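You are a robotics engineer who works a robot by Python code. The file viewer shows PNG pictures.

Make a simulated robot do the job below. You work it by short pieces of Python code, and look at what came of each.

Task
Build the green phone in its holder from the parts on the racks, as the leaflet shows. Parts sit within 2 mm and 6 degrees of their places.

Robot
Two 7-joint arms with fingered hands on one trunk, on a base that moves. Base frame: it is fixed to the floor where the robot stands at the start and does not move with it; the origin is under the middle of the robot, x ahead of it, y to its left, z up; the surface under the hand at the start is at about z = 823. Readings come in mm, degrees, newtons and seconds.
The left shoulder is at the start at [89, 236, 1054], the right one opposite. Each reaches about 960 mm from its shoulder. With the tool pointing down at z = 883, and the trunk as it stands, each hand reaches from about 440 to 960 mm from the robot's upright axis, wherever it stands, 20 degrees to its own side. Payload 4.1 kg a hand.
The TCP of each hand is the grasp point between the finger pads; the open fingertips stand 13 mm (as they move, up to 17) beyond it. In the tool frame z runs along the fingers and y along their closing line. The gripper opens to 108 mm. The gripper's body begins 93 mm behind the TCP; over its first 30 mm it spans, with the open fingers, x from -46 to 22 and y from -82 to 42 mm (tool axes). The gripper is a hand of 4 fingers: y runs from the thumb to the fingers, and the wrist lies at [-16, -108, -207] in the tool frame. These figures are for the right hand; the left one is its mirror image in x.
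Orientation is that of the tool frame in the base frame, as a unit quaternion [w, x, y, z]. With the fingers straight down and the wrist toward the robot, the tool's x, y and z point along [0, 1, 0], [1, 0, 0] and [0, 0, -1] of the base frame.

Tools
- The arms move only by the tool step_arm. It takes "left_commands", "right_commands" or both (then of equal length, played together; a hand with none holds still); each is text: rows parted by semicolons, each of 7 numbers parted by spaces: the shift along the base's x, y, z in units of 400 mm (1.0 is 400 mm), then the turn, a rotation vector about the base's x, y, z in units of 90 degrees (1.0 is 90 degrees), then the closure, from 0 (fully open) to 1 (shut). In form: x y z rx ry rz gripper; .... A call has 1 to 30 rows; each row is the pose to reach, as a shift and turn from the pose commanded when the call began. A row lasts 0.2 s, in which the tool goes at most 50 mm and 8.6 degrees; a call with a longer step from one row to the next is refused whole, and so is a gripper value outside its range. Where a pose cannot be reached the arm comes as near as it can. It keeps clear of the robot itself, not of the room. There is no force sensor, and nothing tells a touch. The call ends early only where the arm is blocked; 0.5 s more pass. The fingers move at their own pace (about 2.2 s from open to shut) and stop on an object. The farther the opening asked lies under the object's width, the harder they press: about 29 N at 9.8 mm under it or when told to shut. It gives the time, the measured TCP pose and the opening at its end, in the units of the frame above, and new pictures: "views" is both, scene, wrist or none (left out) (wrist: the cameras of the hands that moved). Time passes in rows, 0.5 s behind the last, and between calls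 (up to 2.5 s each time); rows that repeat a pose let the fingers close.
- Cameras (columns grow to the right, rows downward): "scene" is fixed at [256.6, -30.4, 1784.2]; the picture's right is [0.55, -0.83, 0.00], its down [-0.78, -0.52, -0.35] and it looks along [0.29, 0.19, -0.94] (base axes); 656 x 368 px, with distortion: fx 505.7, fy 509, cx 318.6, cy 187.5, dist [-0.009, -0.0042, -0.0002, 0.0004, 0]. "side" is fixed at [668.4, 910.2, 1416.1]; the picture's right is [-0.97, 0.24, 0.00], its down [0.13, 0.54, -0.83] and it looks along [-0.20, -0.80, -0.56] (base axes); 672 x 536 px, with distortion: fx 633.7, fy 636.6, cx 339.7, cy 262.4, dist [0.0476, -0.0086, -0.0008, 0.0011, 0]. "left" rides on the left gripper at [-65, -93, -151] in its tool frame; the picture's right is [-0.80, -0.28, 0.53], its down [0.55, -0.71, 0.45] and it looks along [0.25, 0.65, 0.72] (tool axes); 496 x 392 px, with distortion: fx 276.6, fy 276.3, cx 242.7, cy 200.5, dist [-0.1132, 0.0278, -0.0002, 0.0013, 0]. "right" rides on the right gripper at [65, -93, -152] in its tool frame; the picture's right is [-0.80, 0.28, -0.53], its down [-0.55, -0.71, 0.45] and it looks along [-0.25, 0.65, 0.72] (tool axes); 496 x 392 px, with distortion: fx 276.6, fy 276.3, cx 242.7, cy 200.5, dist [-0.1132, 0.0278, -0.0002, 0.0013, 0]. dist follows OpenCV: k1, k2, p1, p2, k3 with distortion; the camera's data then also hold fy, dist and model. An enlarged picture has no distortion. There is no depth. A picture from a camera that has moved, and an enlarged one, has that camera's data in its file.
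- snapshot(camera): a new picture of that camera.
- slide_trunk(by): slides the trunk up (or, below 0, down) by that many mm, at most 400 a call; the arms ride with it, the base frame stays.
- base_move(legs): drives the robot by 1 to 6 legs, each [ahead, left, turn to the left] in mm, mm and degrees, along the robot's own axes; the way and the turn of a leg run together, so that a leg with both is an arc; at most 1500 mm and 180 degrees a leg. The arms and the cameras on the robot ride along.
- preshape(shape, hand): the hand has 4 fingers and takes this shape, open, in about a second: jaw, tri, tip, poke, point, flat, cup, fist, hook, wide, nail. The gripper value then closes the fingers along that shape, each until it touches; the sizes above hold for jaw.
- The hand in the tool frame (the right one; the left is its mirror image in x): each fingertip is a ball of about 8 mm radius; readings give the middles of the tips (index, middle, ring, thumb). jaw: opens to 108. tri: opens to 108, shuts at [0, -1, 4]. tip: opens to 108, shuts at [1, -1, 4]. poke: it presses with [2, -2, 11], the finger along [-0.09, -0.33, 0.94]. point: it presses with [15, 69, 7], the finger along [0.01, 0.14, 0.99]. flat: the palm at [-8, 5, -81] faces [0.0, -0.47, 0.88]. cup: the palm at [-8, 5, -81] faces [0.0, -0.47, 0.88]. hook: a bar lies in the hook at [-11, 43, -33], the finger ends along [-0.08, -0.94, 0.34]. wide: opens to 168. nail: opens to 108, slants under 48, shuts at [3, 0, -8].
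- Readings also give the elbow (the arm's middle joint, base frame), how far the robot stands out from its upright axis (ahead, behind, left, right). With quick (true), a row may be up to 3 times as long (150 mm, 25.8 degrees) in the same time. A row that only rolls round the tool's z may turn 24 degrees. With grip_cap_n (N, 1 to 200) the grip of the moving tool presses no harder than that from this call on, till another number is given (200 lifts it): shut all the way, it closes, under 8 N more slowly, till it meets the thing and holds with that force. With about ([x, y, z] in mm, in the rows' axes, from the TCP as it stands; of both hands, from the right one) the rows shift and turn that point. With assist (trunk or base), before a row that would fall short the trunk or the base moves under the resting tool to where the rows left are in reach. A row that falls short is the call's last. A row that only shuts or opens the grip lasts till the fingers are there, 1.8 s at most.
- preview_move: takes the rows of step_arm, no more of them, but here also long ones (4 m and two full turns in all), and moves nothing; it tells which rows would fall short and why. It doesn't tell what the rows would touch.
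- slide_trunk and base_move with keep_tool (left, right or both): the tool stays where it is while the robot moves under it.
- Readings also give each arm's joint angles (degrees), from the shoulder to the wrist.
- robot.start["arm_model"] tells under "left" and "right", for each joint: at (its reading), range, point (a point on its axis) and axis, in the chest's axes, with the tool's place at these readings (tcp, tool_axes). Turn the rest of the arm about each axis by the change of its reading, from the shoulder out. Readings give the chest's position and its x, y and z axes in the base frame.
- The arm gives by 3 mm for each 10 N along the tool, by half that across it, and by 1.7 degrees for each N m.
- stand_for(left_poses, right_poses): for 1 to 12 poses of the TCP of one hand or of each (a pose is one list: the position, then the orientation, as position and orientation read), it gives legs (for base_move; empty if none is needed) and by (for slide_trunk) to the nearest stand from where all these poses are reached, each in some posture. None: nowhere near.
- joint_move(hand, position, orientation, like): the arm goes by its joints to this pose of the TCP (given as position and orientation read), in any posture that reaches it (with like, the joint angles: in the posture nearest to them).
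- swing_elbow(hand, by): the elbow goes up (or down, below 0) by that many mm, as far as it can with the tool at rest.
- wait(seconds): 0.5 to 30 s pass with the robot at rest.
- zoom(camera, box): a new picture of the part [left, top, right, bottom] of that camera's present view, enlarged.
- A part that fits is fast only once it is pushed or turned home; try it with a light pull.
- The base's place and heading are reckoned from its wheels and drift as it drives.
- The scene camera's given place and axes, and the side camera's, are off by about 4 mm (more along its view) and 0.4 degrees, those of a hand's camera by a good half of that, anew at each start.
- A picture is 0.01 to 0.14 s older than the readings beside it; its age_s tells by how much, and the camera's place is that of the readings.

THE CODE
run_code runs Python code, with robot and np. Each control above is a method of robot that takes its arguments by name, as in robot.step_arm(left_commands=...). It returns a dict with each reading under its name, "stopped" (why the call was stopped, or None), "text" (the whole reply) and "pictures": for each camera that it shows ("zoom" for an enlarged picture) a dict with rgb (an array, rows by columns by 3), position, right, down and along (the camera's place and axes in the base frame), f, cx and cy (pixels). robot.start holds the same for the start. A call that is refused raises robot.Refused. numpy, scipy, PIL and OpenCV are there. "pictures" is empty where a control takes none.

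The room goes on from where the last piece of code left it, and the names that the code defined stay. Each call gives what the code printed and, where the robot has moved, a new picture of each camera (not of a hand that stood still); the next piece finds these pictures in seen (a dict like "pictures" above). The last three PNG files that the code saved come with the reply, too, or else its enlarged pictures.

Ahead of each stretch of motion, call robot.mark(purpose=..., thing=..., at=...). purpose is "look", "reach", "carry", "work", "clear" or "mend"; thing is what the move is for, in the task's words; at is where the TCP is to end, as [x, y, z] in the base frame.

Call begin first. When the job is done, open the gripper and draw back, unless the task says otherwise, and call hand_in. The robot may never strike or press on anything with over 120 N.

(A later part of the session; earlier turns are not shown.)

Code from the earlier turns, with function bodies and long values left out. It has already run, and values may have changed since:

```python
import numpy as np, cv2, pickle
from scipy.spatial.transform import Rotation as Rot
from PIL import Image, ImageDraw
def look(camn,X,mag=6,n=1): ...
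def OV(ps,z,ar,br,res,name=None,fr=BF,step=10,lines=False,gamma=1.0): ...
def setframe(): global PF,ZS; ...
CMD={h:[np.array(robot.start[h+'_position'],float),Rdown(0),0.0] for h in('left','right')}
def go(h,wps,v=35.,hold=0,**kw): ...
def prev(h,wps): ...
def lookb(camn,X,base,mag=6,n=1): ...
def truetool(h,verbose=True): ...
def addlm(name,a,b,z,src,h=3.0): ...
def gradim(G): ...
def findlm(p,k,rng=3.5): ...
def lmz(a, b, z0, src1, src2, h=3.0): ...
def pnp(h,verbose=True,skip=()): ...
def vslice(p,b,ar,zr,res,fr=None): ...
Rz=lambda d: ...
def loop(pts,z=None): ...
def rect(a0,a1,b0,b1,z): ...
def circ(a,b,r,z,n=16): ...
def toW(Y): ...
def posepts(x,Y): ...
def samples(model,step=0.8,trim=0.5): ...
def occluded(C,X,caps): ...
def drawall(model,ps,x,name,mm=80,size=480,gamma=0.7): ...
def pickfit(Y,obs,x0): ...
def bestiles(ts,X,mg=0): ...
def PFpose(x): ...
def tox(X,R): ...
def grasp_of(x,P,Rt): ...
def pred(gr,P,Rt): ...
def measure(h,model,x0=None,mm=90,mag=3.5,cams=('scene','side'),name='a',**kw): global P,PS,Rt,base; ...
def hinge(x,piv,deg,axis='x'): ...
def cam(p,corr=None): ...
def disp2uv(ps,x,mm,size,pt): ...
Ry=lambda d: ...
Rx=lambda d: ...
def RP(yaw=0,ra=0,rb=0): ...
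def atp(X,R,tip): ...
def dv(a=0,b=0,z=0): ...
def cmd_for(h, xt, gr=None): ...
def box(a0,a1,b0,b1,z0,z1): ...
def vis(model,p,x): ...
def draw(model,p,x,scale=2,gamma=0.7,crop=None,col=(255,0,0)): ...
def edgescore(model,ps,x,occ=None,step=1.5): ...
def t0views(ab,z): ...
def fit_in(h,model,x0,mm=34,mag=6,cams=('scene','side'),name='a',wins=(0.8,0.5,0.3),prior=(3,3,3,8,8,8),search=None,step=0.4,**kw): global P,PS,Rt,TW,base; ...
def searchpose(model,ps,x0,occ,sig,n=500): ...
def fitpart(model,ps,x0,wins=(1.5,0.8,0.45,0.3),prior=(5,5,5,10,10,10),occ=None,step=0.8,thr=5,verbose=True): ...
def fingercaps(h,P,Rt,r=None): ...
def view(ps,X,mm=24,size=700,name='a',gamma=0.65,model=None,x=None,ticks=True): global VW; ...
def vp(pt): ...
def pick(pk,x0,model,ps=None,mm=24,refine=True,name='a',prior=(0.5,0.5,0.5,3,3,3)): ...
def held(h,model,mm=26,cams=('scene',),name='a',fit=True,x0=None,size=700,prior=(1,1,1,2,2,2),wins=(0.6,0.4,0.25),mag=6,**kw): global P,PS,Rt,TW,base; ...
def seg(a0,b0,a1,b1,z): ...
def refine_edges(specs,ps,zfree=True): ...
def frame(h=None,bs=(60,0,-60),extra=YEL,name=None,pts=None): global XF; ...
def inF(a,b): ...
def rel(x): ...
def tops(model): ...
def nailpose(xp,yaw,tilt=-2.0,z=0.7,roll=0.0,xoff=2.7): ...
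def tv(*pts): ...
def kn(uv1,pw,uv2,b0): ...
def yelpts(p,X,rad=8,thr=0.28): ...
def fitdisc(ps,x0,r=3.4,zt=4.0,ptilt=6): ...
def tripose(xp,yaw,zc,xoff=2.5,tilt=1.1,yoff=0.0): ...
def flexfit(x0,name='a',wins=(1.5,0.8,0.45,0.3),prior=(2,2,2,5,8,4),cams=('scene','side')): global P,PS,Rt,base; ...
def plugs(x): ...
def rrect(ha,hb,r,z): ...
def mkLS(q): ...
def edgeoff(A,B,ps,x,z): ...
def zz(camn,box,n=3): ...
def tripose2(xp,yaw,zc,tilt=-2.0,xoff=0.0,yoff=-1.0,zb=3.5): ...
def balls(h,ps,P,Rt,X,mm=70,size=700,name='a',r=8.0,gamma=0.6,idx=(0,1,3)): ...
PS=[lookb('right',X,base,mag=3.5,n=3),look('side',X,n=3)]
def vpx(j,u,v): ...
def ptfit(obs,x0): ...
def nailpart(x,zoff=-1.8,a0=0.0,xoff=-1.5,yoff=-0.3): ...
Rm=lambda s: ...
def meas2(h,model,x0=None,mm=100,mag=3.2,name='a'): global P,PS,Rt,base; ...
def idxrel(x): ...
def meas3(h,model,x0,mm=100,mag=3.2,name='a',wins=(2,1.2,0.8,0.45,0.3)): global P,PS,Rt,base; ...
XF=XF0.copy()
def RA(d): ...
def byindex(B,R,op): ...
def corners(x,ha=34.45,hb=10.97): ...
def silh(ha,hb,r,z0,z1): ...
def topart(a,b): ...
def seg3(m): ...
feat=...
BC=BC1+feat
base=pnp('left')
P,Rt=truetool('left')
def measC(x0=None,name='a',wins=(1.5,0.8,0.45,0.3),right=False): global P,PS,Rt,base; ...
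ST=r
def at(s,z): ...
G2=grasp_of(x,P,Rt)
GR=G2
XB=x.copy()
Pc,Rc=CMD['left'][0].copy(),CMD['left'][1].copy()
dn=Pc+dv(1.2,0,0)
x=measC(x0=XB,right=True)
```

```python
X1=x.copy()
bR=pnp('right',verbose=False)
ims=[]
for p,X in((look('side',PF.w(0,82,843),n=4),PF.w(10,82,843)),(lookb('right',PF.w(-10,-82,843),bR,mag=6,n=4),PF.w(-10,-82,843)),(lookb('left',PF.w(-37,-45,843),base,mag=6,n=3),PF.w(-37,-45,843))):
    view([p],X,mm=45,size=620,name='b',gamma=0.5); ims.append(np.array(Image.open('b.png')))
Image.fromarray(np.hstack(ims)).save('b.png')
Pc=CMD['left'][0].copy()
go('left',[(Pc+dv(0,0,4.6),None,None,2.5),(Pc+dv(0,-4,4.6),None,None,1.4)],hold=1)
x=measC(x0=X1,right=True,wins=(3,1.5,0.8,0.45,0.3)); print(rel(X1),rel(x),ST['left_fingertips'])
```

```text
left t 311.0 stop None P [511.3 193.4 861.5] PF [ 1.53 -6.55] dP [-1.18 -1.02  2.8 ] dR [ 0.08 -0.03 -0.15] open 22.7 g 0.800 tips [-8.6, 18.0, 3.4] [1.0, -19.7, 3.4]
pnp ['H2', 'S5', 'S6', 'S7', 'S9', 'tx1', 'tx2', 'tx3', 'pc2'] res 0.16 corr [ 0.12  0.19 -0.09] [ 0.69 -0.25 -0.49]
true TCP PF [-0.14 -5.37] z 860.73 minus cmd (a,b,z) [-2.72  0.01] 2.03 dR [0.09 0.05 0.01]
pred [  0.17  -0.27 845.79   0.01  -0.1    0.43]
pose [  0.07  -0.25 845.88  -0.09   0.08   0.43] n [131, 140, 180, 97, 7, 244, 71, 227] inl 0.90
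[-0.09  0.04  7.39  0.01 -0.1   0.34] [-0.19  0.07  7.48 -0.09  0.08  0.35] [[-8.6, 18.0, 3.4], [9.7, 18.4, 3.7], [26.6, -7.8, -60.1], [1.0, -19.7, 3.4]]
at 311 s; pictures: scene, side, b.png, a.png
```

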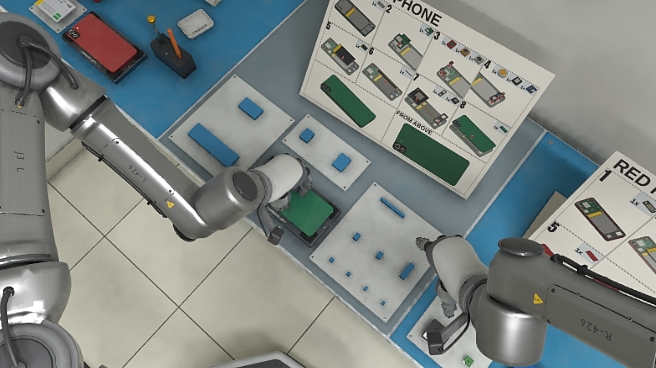

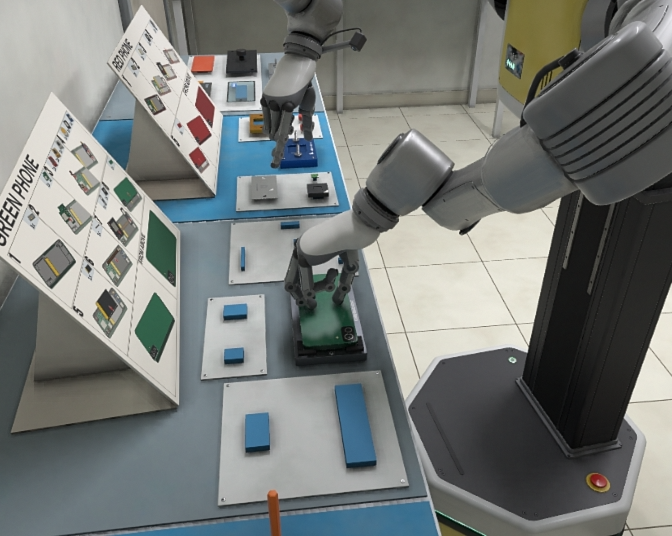

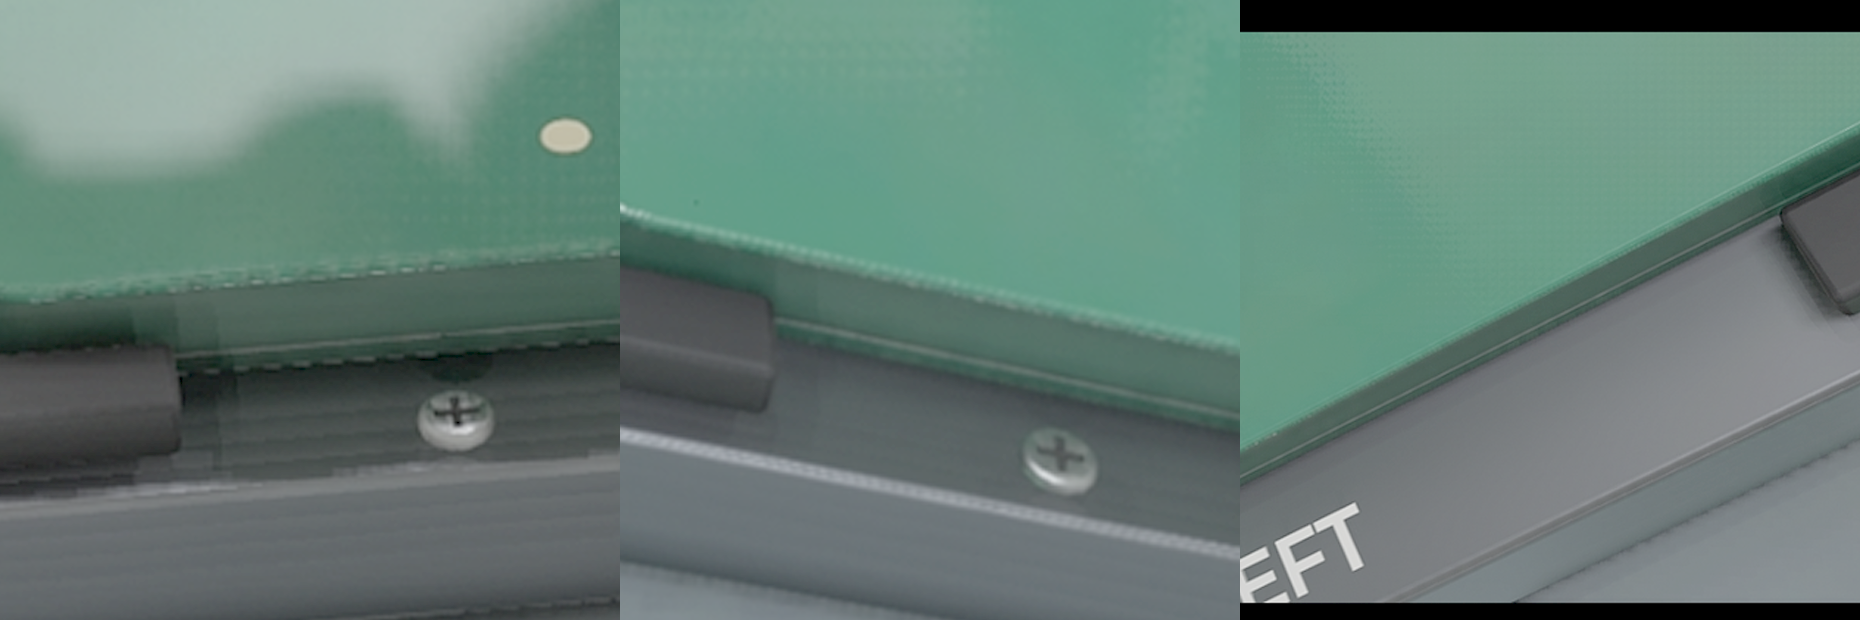

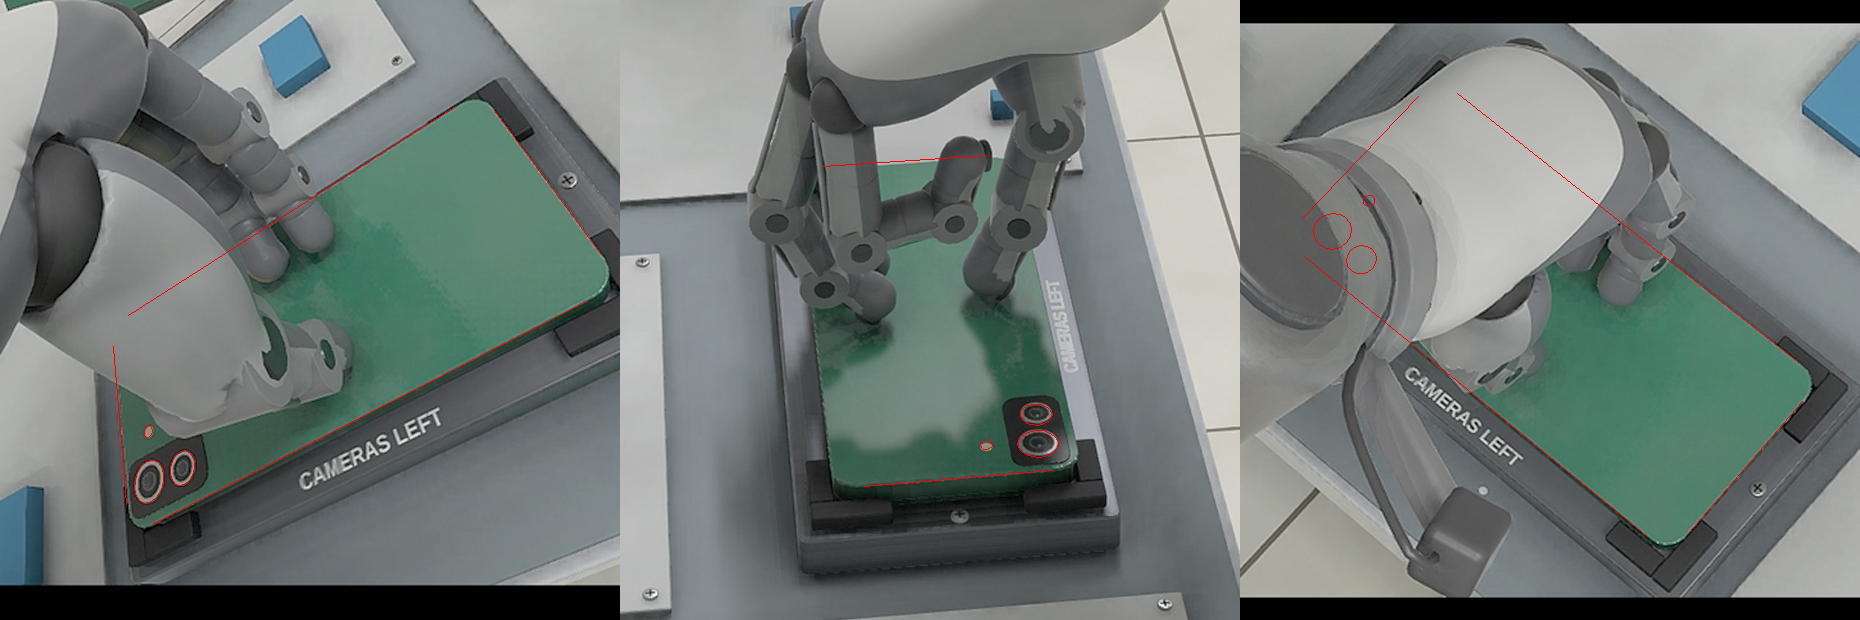

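```python
X1=x.copy()
Pc,Rc=CMD['left'][0].copy(),CMD['left'][1].copy()
offL=dv(-2.6,-0.4,0.3)
tipT=np.array([6.1,-51.2,3.0])
def bythumb(a): return PF.w(a,0,850.2)-Rc@tipT-offL
up=Pc+dv(0,0,6.5)
robot.mark(purpose='work',thing='back cover',at=[float(v) for v in bythumb(-42.3)])
Pa=bythumb(-48.0)
go('left',[(up,Rc,0.8,4),(np.r_[Pa[:2],up[2]],Rc,0.2,0.6),(Pa,Rc,0.2,5),(bythumb(-42.3),Rc,0.2,2)],hold=1)
x=measC(x0=X1,right=True,wins=(3,1.5,0.8,0.45,0.3)); print(rel(X1),rel(x),ST['left_fingertips'])
T=P+Rt@np.array(ST['left_fingertips'][3]); print('thumb',PF.l(T),T[2])
balls('left',[look('side',T,n=3),look('scene',T,n=3)],P,Rt,T,mm=45,name='b',idx=(3,))
```

```text
left t 316.7 stop None P [520.3 193.1 855.4] PF [10.5 -5.7] dP [-1.16 -0.9   1.46] dR [0.   0.06 0.01] open 86.9 g 0.200 tips [-9.3, 50.3, 3.9] [6.3, -52.8, 3.2]
pnp ['H2', 'S5', 'S6', 'S7', 'S9', 'tx3', 'pc2'] res 0.20 corr [ 0.24  0.07 -0.08] [ 0.69 -0.95 -0.91]
true TCP PF [ 8.56 -6.24] z 854.61 minus cmd (a,b,z) [-2.98 -1.57] 0.67 dR [0.09 0.02 0.04]
pred [  0.07  -0.25 845.88  -0.09   0.08   0.43]
pose [  0.22  -0.29 845.82  -0.05  -0.03   0.36] n [117, 162, 16, 98, 10, 240, 69, 249] inl 0.91
[-0.19  0.07  7.48 -0.09  0.08  0.35] [-0.04  0.03  7.42 -0.05 -0.03  0.27] [[-9.3, 50.3, 3.9], [9.2, 50.0, 3.7], [26.6, -7.8, -60.1], [6.3, -52.8, 3.2]]
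thumb [-44.29  -1.03] 850.3774651429925
at 317 s; pictures: scene, left, side, a.png, b.png
```

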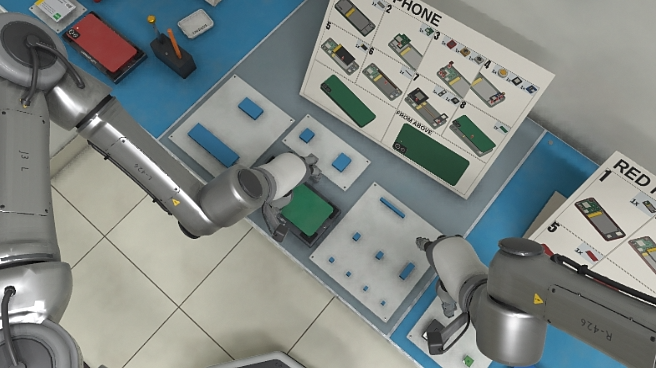

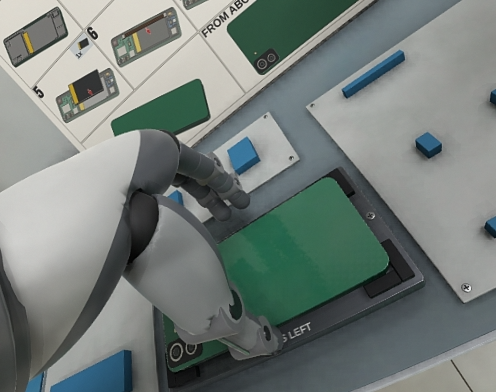

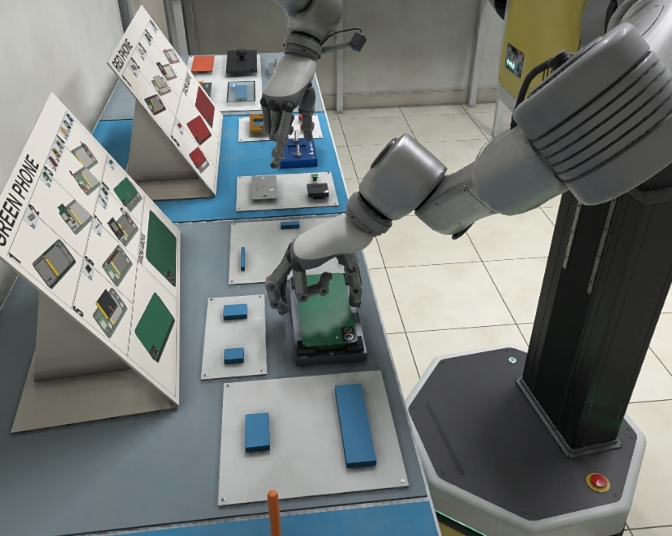

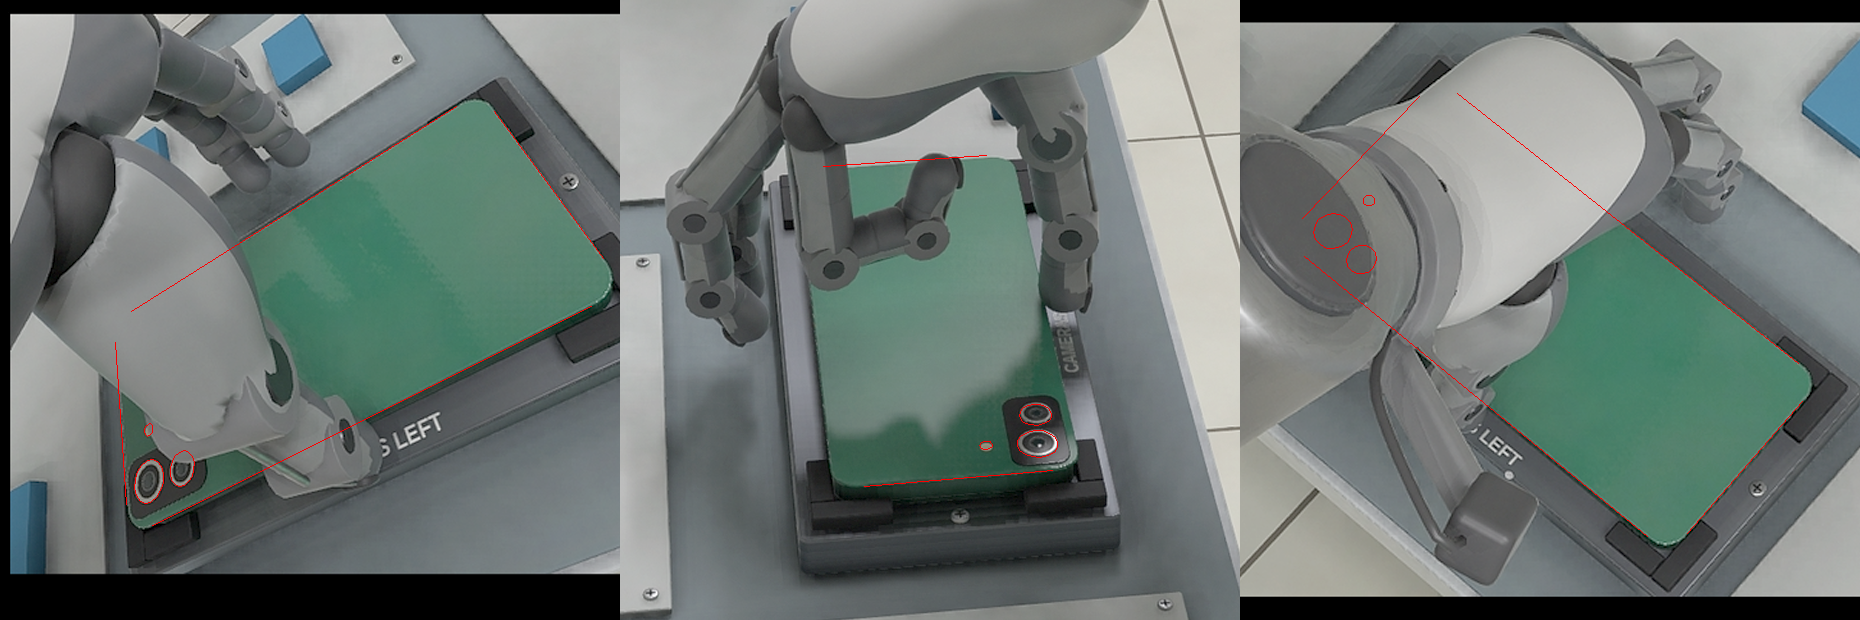

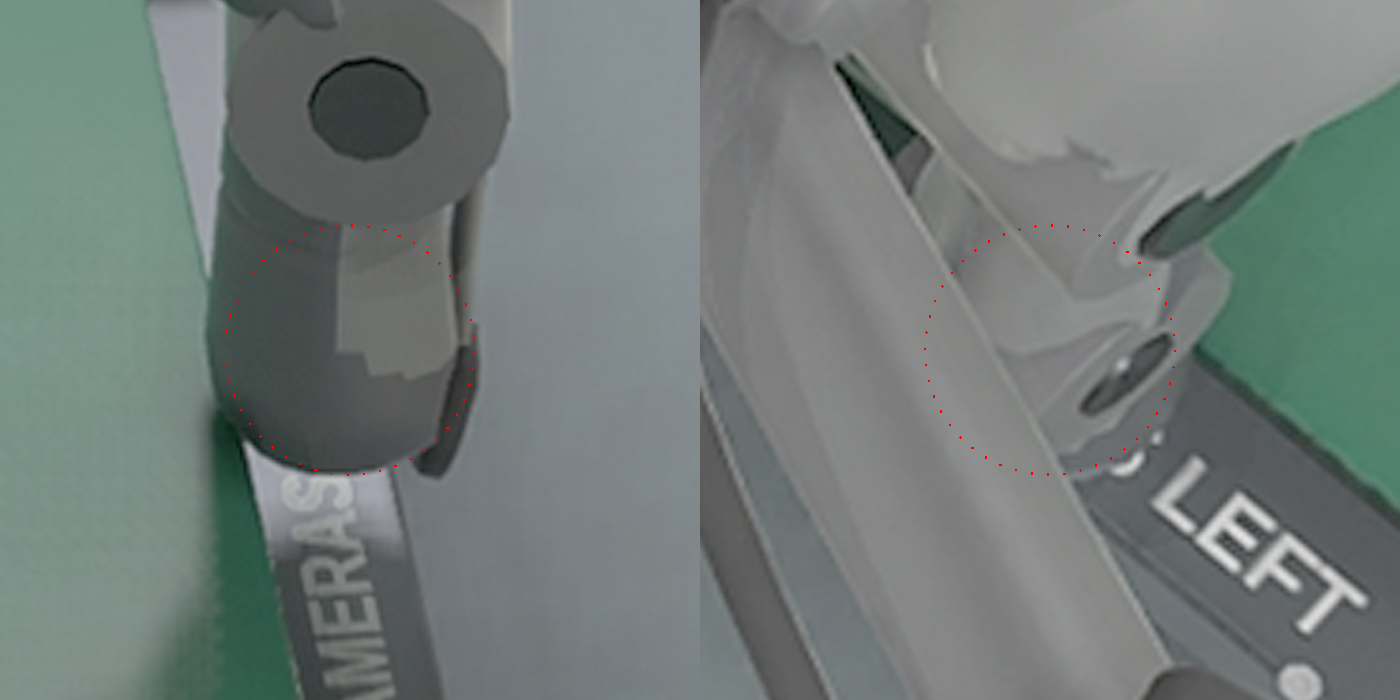

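```python
X2=x.copy()
Pc,Rc=CMD['left'][0].copy(),CMD['left'][1].copy()
go('left',[(Pc+dv(2.2,0,0),Rc,0.2,1.1)],hold=1)
x=measC(x0=X2,right=True,wins=(3,1.5,0.8,0.45,0.3)); print(rel(X2),rel(x),ST['left_fingertips'])
T=P+Rt@np.array(ST['left_fingertips'][3]); print('thumb',PF.l(T),T[2])
balls('left',[look('side',T,n=3),look('scene',T,n=3)],P,Rt,T,mm=45,name='b',idx=(3,))
```

```text
left t 317.8 stop None P [521.8 192.5 856. ] PF [12.06 -6.11] dP [-1.85 -1.22  2.06] dR [-0.08 -0.02  0.09] open 85.9 g 0.200 tips [-9.3, 50.3, 3.9] [5.8, -52.2, 1.7]
pnp ['H2', 'S5', 'S6', 'S7', 'S9', 'tx3', 'pc2'] res 0.18 corr [ 0.18  0.07 -0.1 ] [ 2.24 -0.84 -0.66]
true TCP PF [10.01 -6.09] z 855.36 minus cmd (a,b,z) [-3.73 -1.42] 1.42 dR [0.05 0.12 0.06]
pred [  0.22  -0.29 845.82  -0.05  -0.03   0.36]
pose [  0.22  -0.24 845.89  -0.04   0.13   0.35] n [117, 162, 9, 99, 9, 239, 68, 245] inl 0.91
[-0.04  0.03  7.42 -0.05 -0.03  0.27] [-0.04  0.08  7.49 -0.04  0.13  0.26] [[-9.3, 50.3, 3.9], [9.2, 50.0, 3.7], [26.6, -7.8, -60.1], [5.8, -52.2, 1.7]]
thumb [-42.26  -1.38] 852.722075131923
at 318 s; pictures: scene, side, a.png, b.png
```

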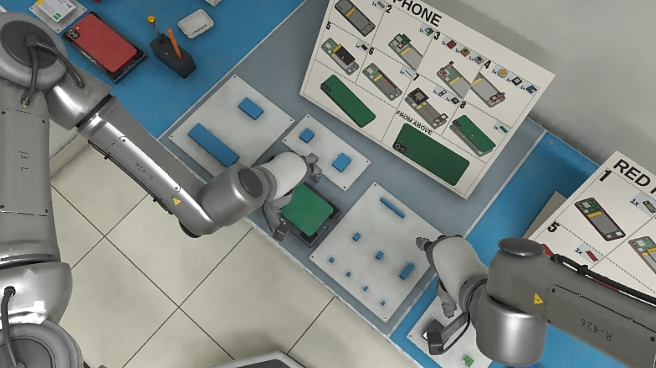

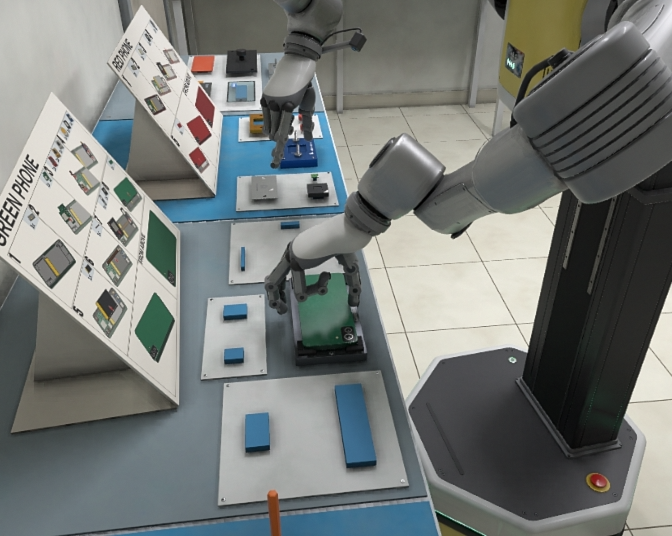

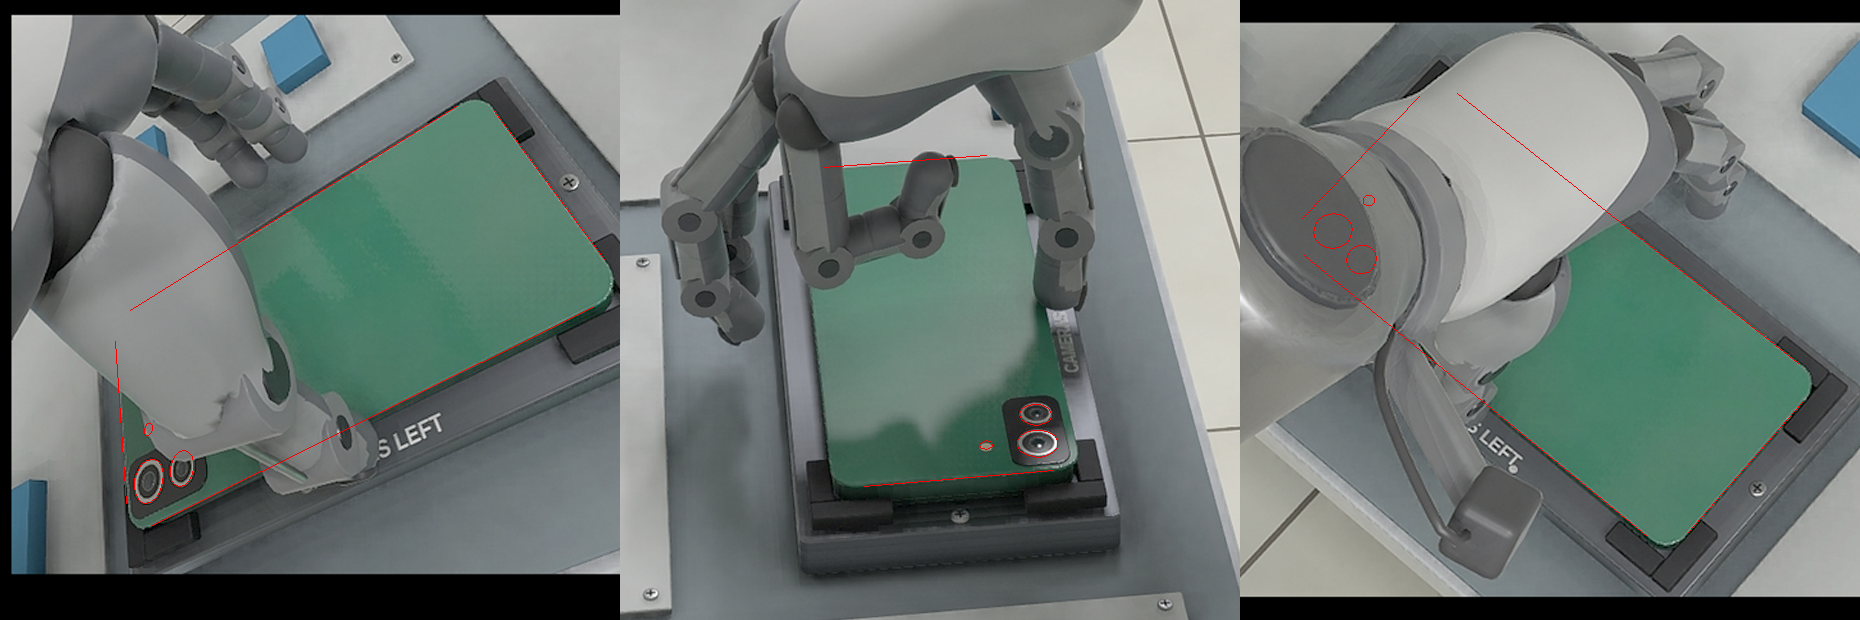

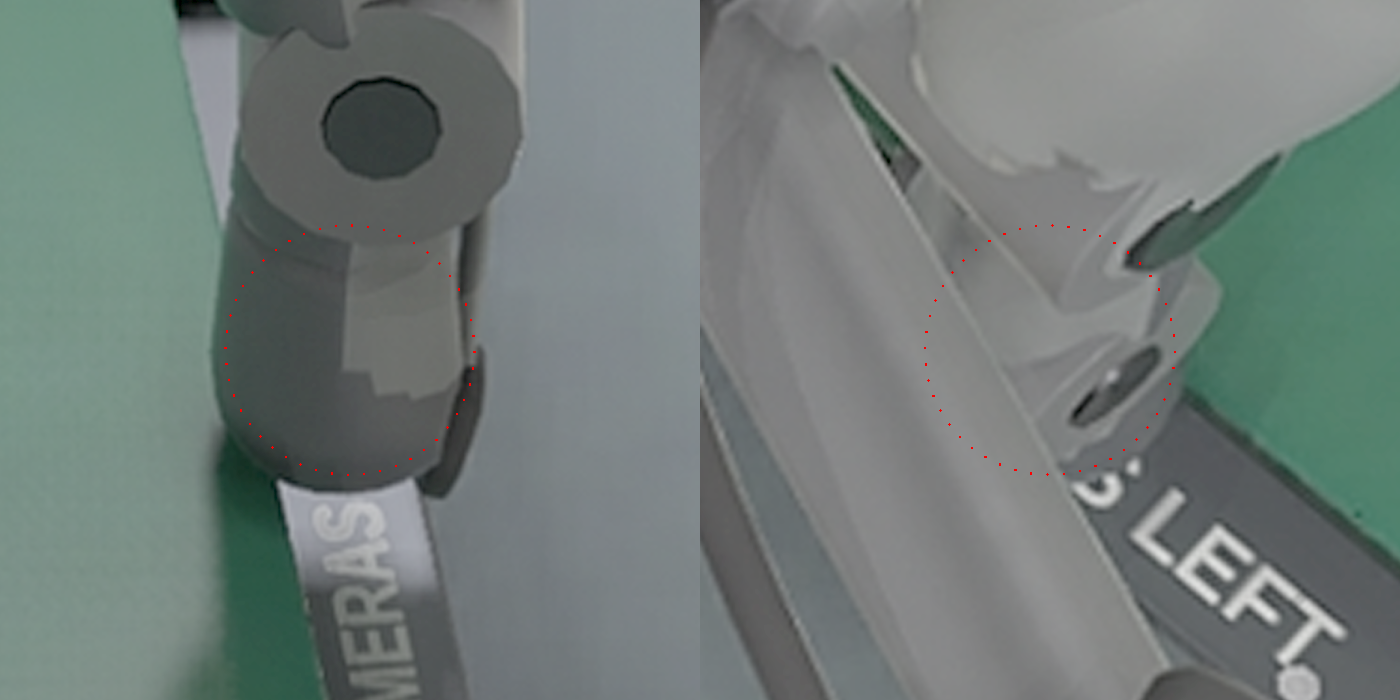

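```python
Pc,Rc=CMD['left'][0].copy(),CMD['left'][1].copy()
Pk=PF.w(-40,190,1000)
wps=[(Pc+dv(-5,0,1),Rc,0.15,5),(Pc+dv(-7,0,22),Rc,0.0,12),(Pc+dv(-15,25,65),Rc,0.0),(Pk,Rc,0.0,42)]
prev('left',wps)
robot.mark(purpose='clear',thing='back cover',at=[float(v) for v in Pk])
go('left',wps,hold=1)
base=pnp('left');P,Rt=truetool('left'); bR=pnp('right',verbose=False)
sc=[look('scene',PF.w(0,b,846),n=3) for b in(55,0,-55)]
ps=[sc[0],sc[2],look('side',PF.w(0,55,846),n=2),look('side',PF.w(0,-55,846),n=2),lookb('right',PF.w(0,-60,846),bR,mag=6,n=2)]
x=fitpart(BC,ps,x); print(rel(x))
OV(sc,847,(-55,55),(-100,100),0.15,name='a',fr=PF,step=20,gamma=0.6)
s0=robot.start['pictures']; n1=robot.snapshot(camera='scene')['pictures']['scene']; n2=robot.snapshot(camera='side')['pictures']['side']
Image.fromarray(np.vstack([np.hstack([s0['scene']['rgb'],n1['rgb']])[:, :1312],np.hstack([s0['side']['rgb'][:,8:664],n2['rgb'][:,8:664]])])).save('b.png')
print(ST['left_opening'],ST['right_opening'])
```

```text
every row is in reach
left fingertips at the last pose, as now bent (base frame): [[543.0, 379.0, 998.0], [545.0, 396.0, 998.0], [488.0, 422.0, 1061.0], [443.0, 405.0, 998.0]]
left t 320.7 stop None P [ 494.6  393.9 1001. ] PF [-40.41 190.23] dP [-0.38  0.28  1.  ] dR [ 0.08 -0.03  0.01] open 103.4 g 0.000 tips [-10.1, 61.1, 2.8] [7.0, -62.0, 2.4]
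pnp ['S0', 'S1', 'S2', 'S3', 'S4', 'S5', 'S6', 'S7', 'tx1', 'tx2', 'H1'] res 0.16 corr [-0.02  0.12  0.05] [1.17 0.07 0.68]
true TCP PF [-43.62 189.49] z 1000.10 minus cmd (a,b,z) [-3.62 -0.51] 0.10 dR [-0.1 -0.1 -0. ]
pose [  0.13  -1.16 846.33  -0.12   0.07   0.31] n [359, 318, 98, 24, 262] inl 0.92
[-0.13 -0.85  7.93 -0.12  0.07  0.22]
103.4 104.5
at 321 s; pictures: scene, left, side, a.png, b.png
```

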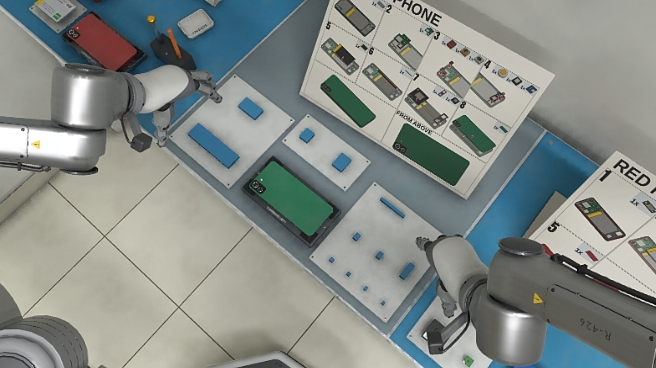

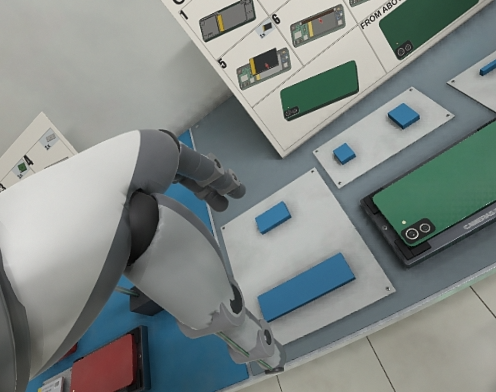

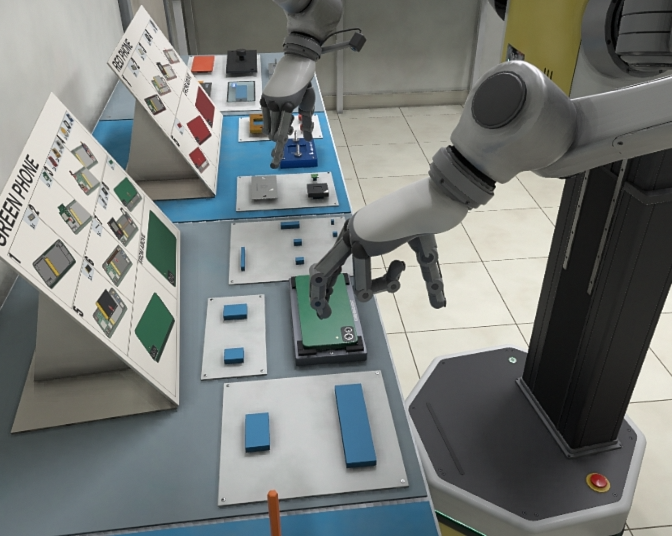

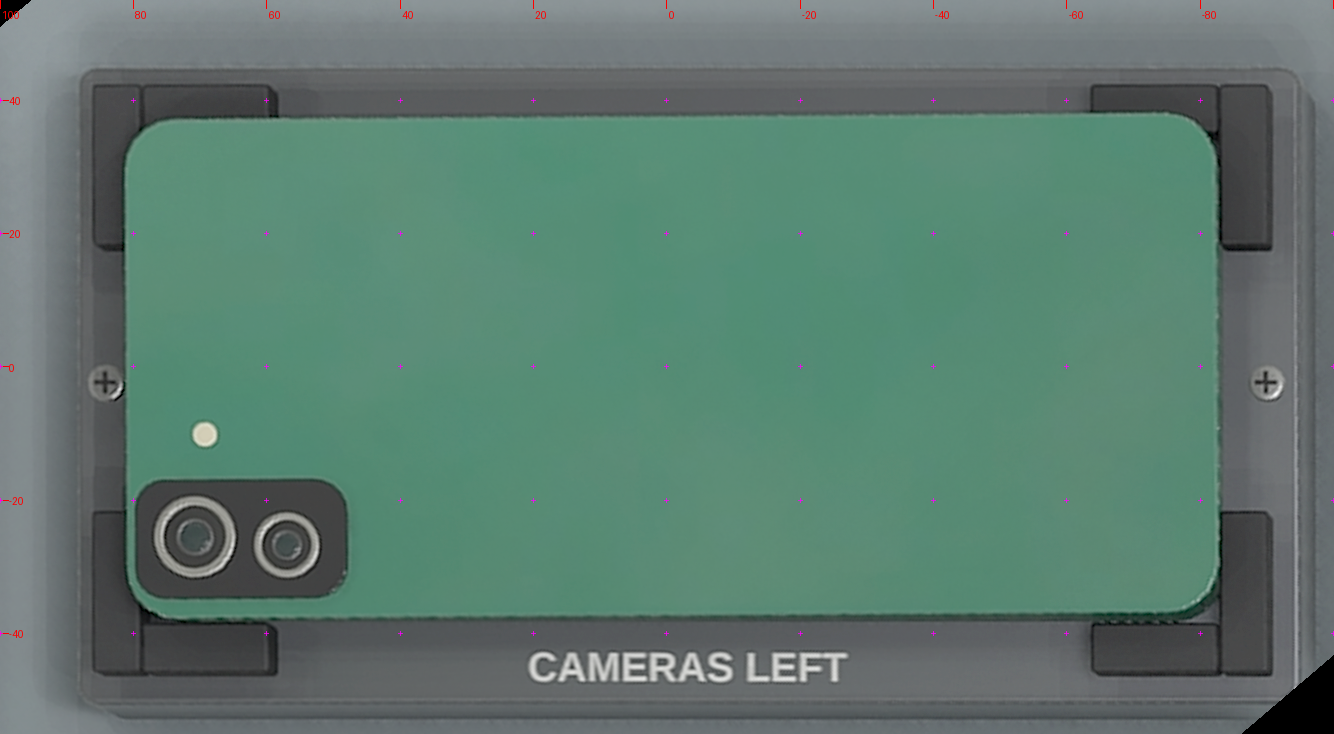

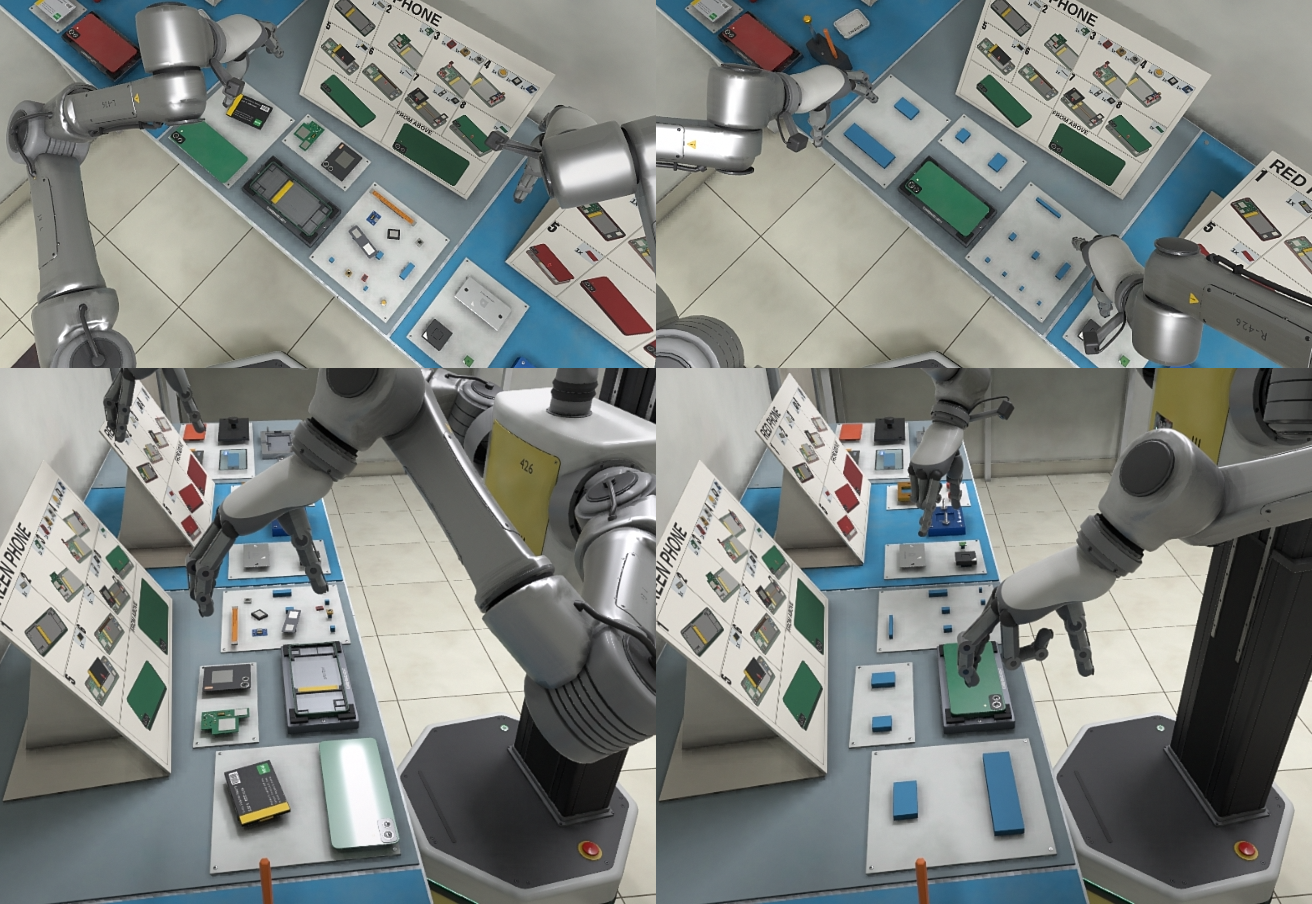

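```python
ps2=ps[:2]+ps[4:]+[lookb('left',PF.w(a,b,846),base,mag=5,n=3) for a,b in((-20,65),(25,65),(0,0))]+[look('side',PF.w(-15,72,846),mag=6,n=3)]
x=fitpart(BC,ps2,X2,occ=fingercaps('left',P,Rt)); print(rel(x))
ims=[]
for p,X in((ps2[3],PF.w(-15,80,843)),(lookb('right',PF.w(-15,-82,843),bR,mag=6,n=4),PF.w(-15,-82,843)),(ps2[-1],PF.w(-15,80,843))):
    view([p],X,mm=60,size=620,name='b',gamma=0.5); ims.append(np.array(Image.open('b.png')))
Image.fromarray(np.hstack(ims)).save('b.png')
```

```text
pose [  0.14  -0.38 846.26   0.29   0.34   0.45] n [345, 323, 260, 177, 192, 162, 100] inl 0.83
[-0.12 -0.07  7.86  0.29  0.34  0.36]
at 321 s; pictures: b.png
```

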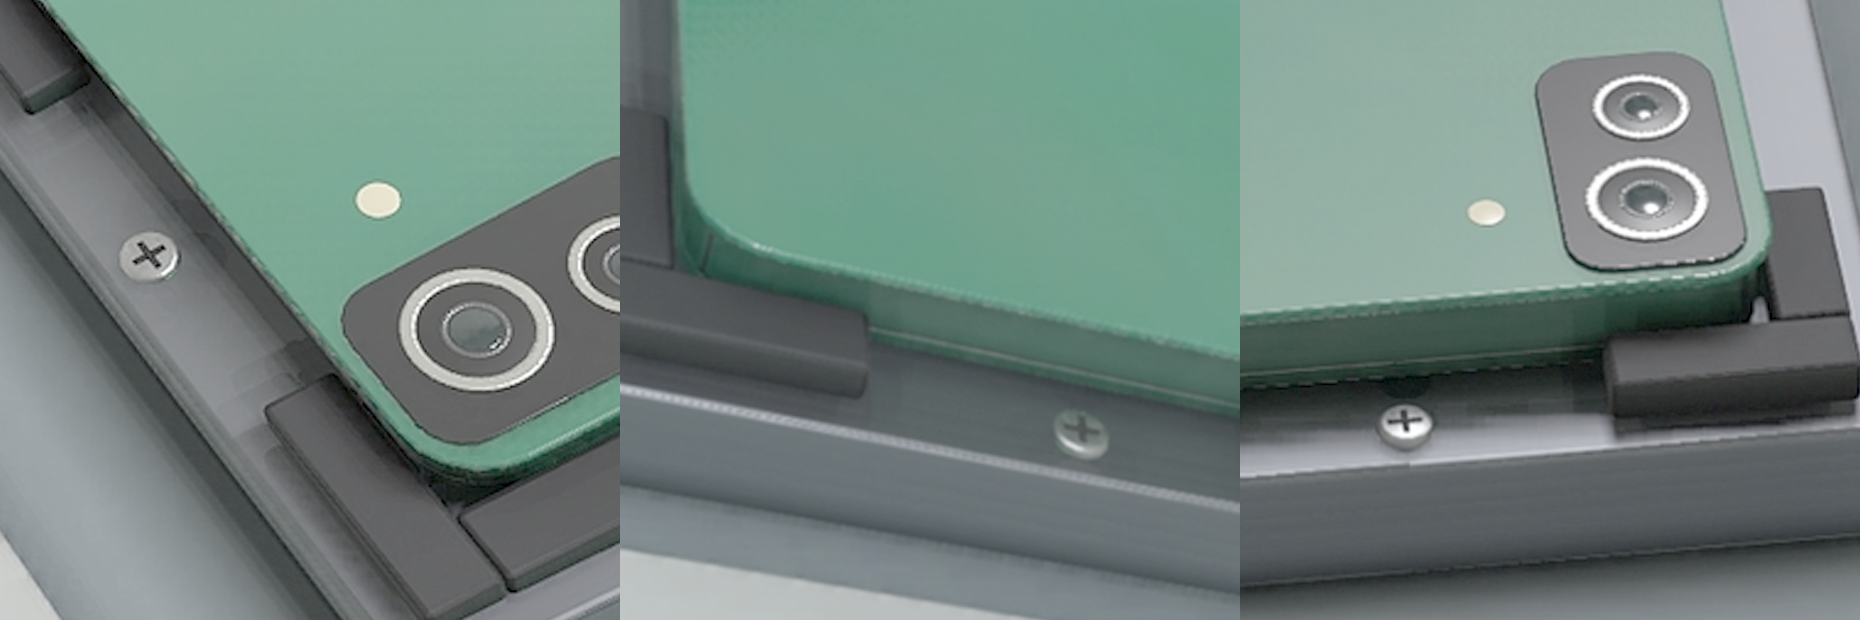

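```python
old=[p for p in PS if np.linalg.norm(np.array(p['position'])-np.array(ps2[-1]['position']))<30][0]
for p in(old,ps2[-1]):
    y=fitpart(feat,[p],X2,wins=(0.8,0.45,0.3),prior=(3,1e-3,3,1e-3,1e-3,1e-3),step=0.4)
y=fitpart(feat,[ps2[0],ps2[3],ps2[-1]],X2,wins=(0.8,0.45,0.3),prior=(3,3,3,1e-3,1e-3,1e-3),step=0.4); print(rel(y))
```

```text
pose [  0.3   -0.29 846.78  -0.05  -0.03   0.36] n [82] inl 0.67
pose [  0.33  -0.29 845.51  -0.05  -0.03   0.36] n [61] inl 0.51
pose [  0.16  -0.74 845.91  -0.05  -0.03   0.36] n [96, 86, 56] inl 0.77
[-0.1  -0.43  7.51 -0.05 -0.03  0.27]
at 321 s; pictures: none, as the robot has not moved
```

```python
view([old,ps2[-1]],PF.w(-22,74,845),mm=40,size=700,name='a',gamma=0.55)
im=Image.open('a.png'); d=ImageDraw.Draw(im)
for yy in range(50,700,100): d.line([0,yy,1400,yy],fill=(255,0,0))
im.save('a.png')
```

```text
at 321 s; pictures: a.png
```

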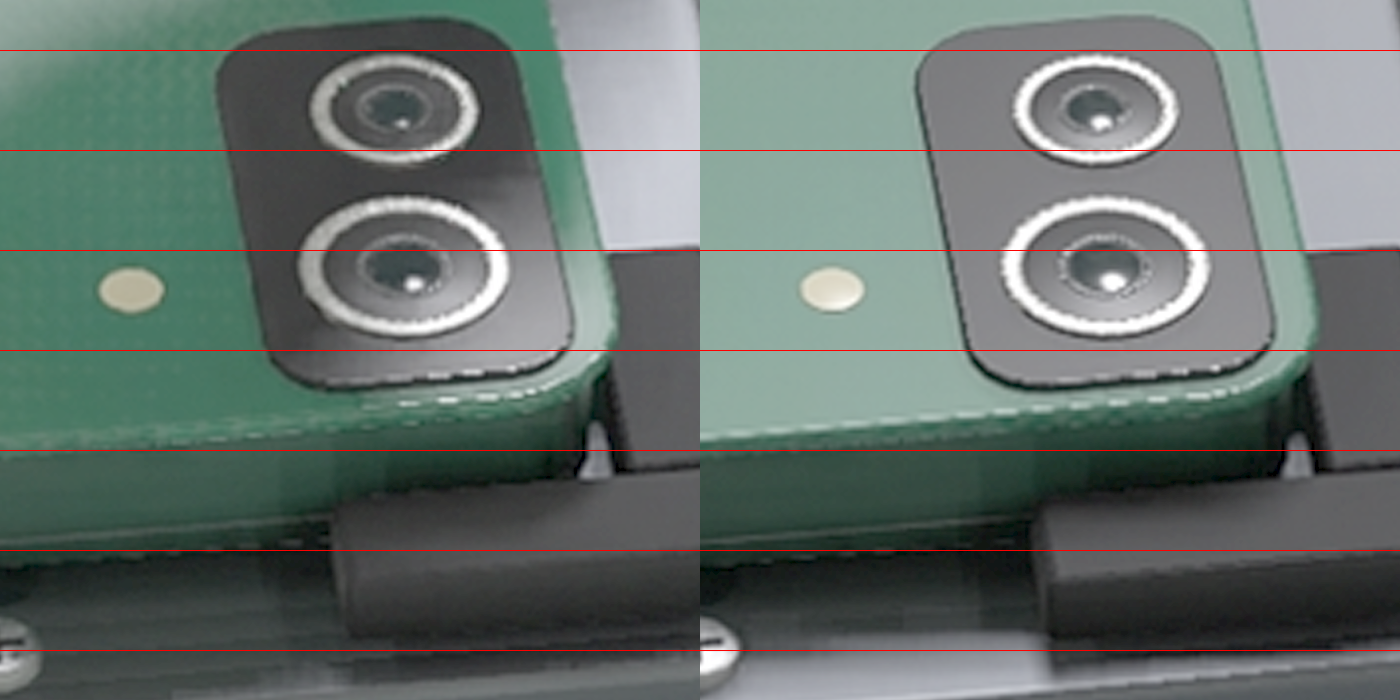

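Request:
hand_in()

```text
Handed in.
```

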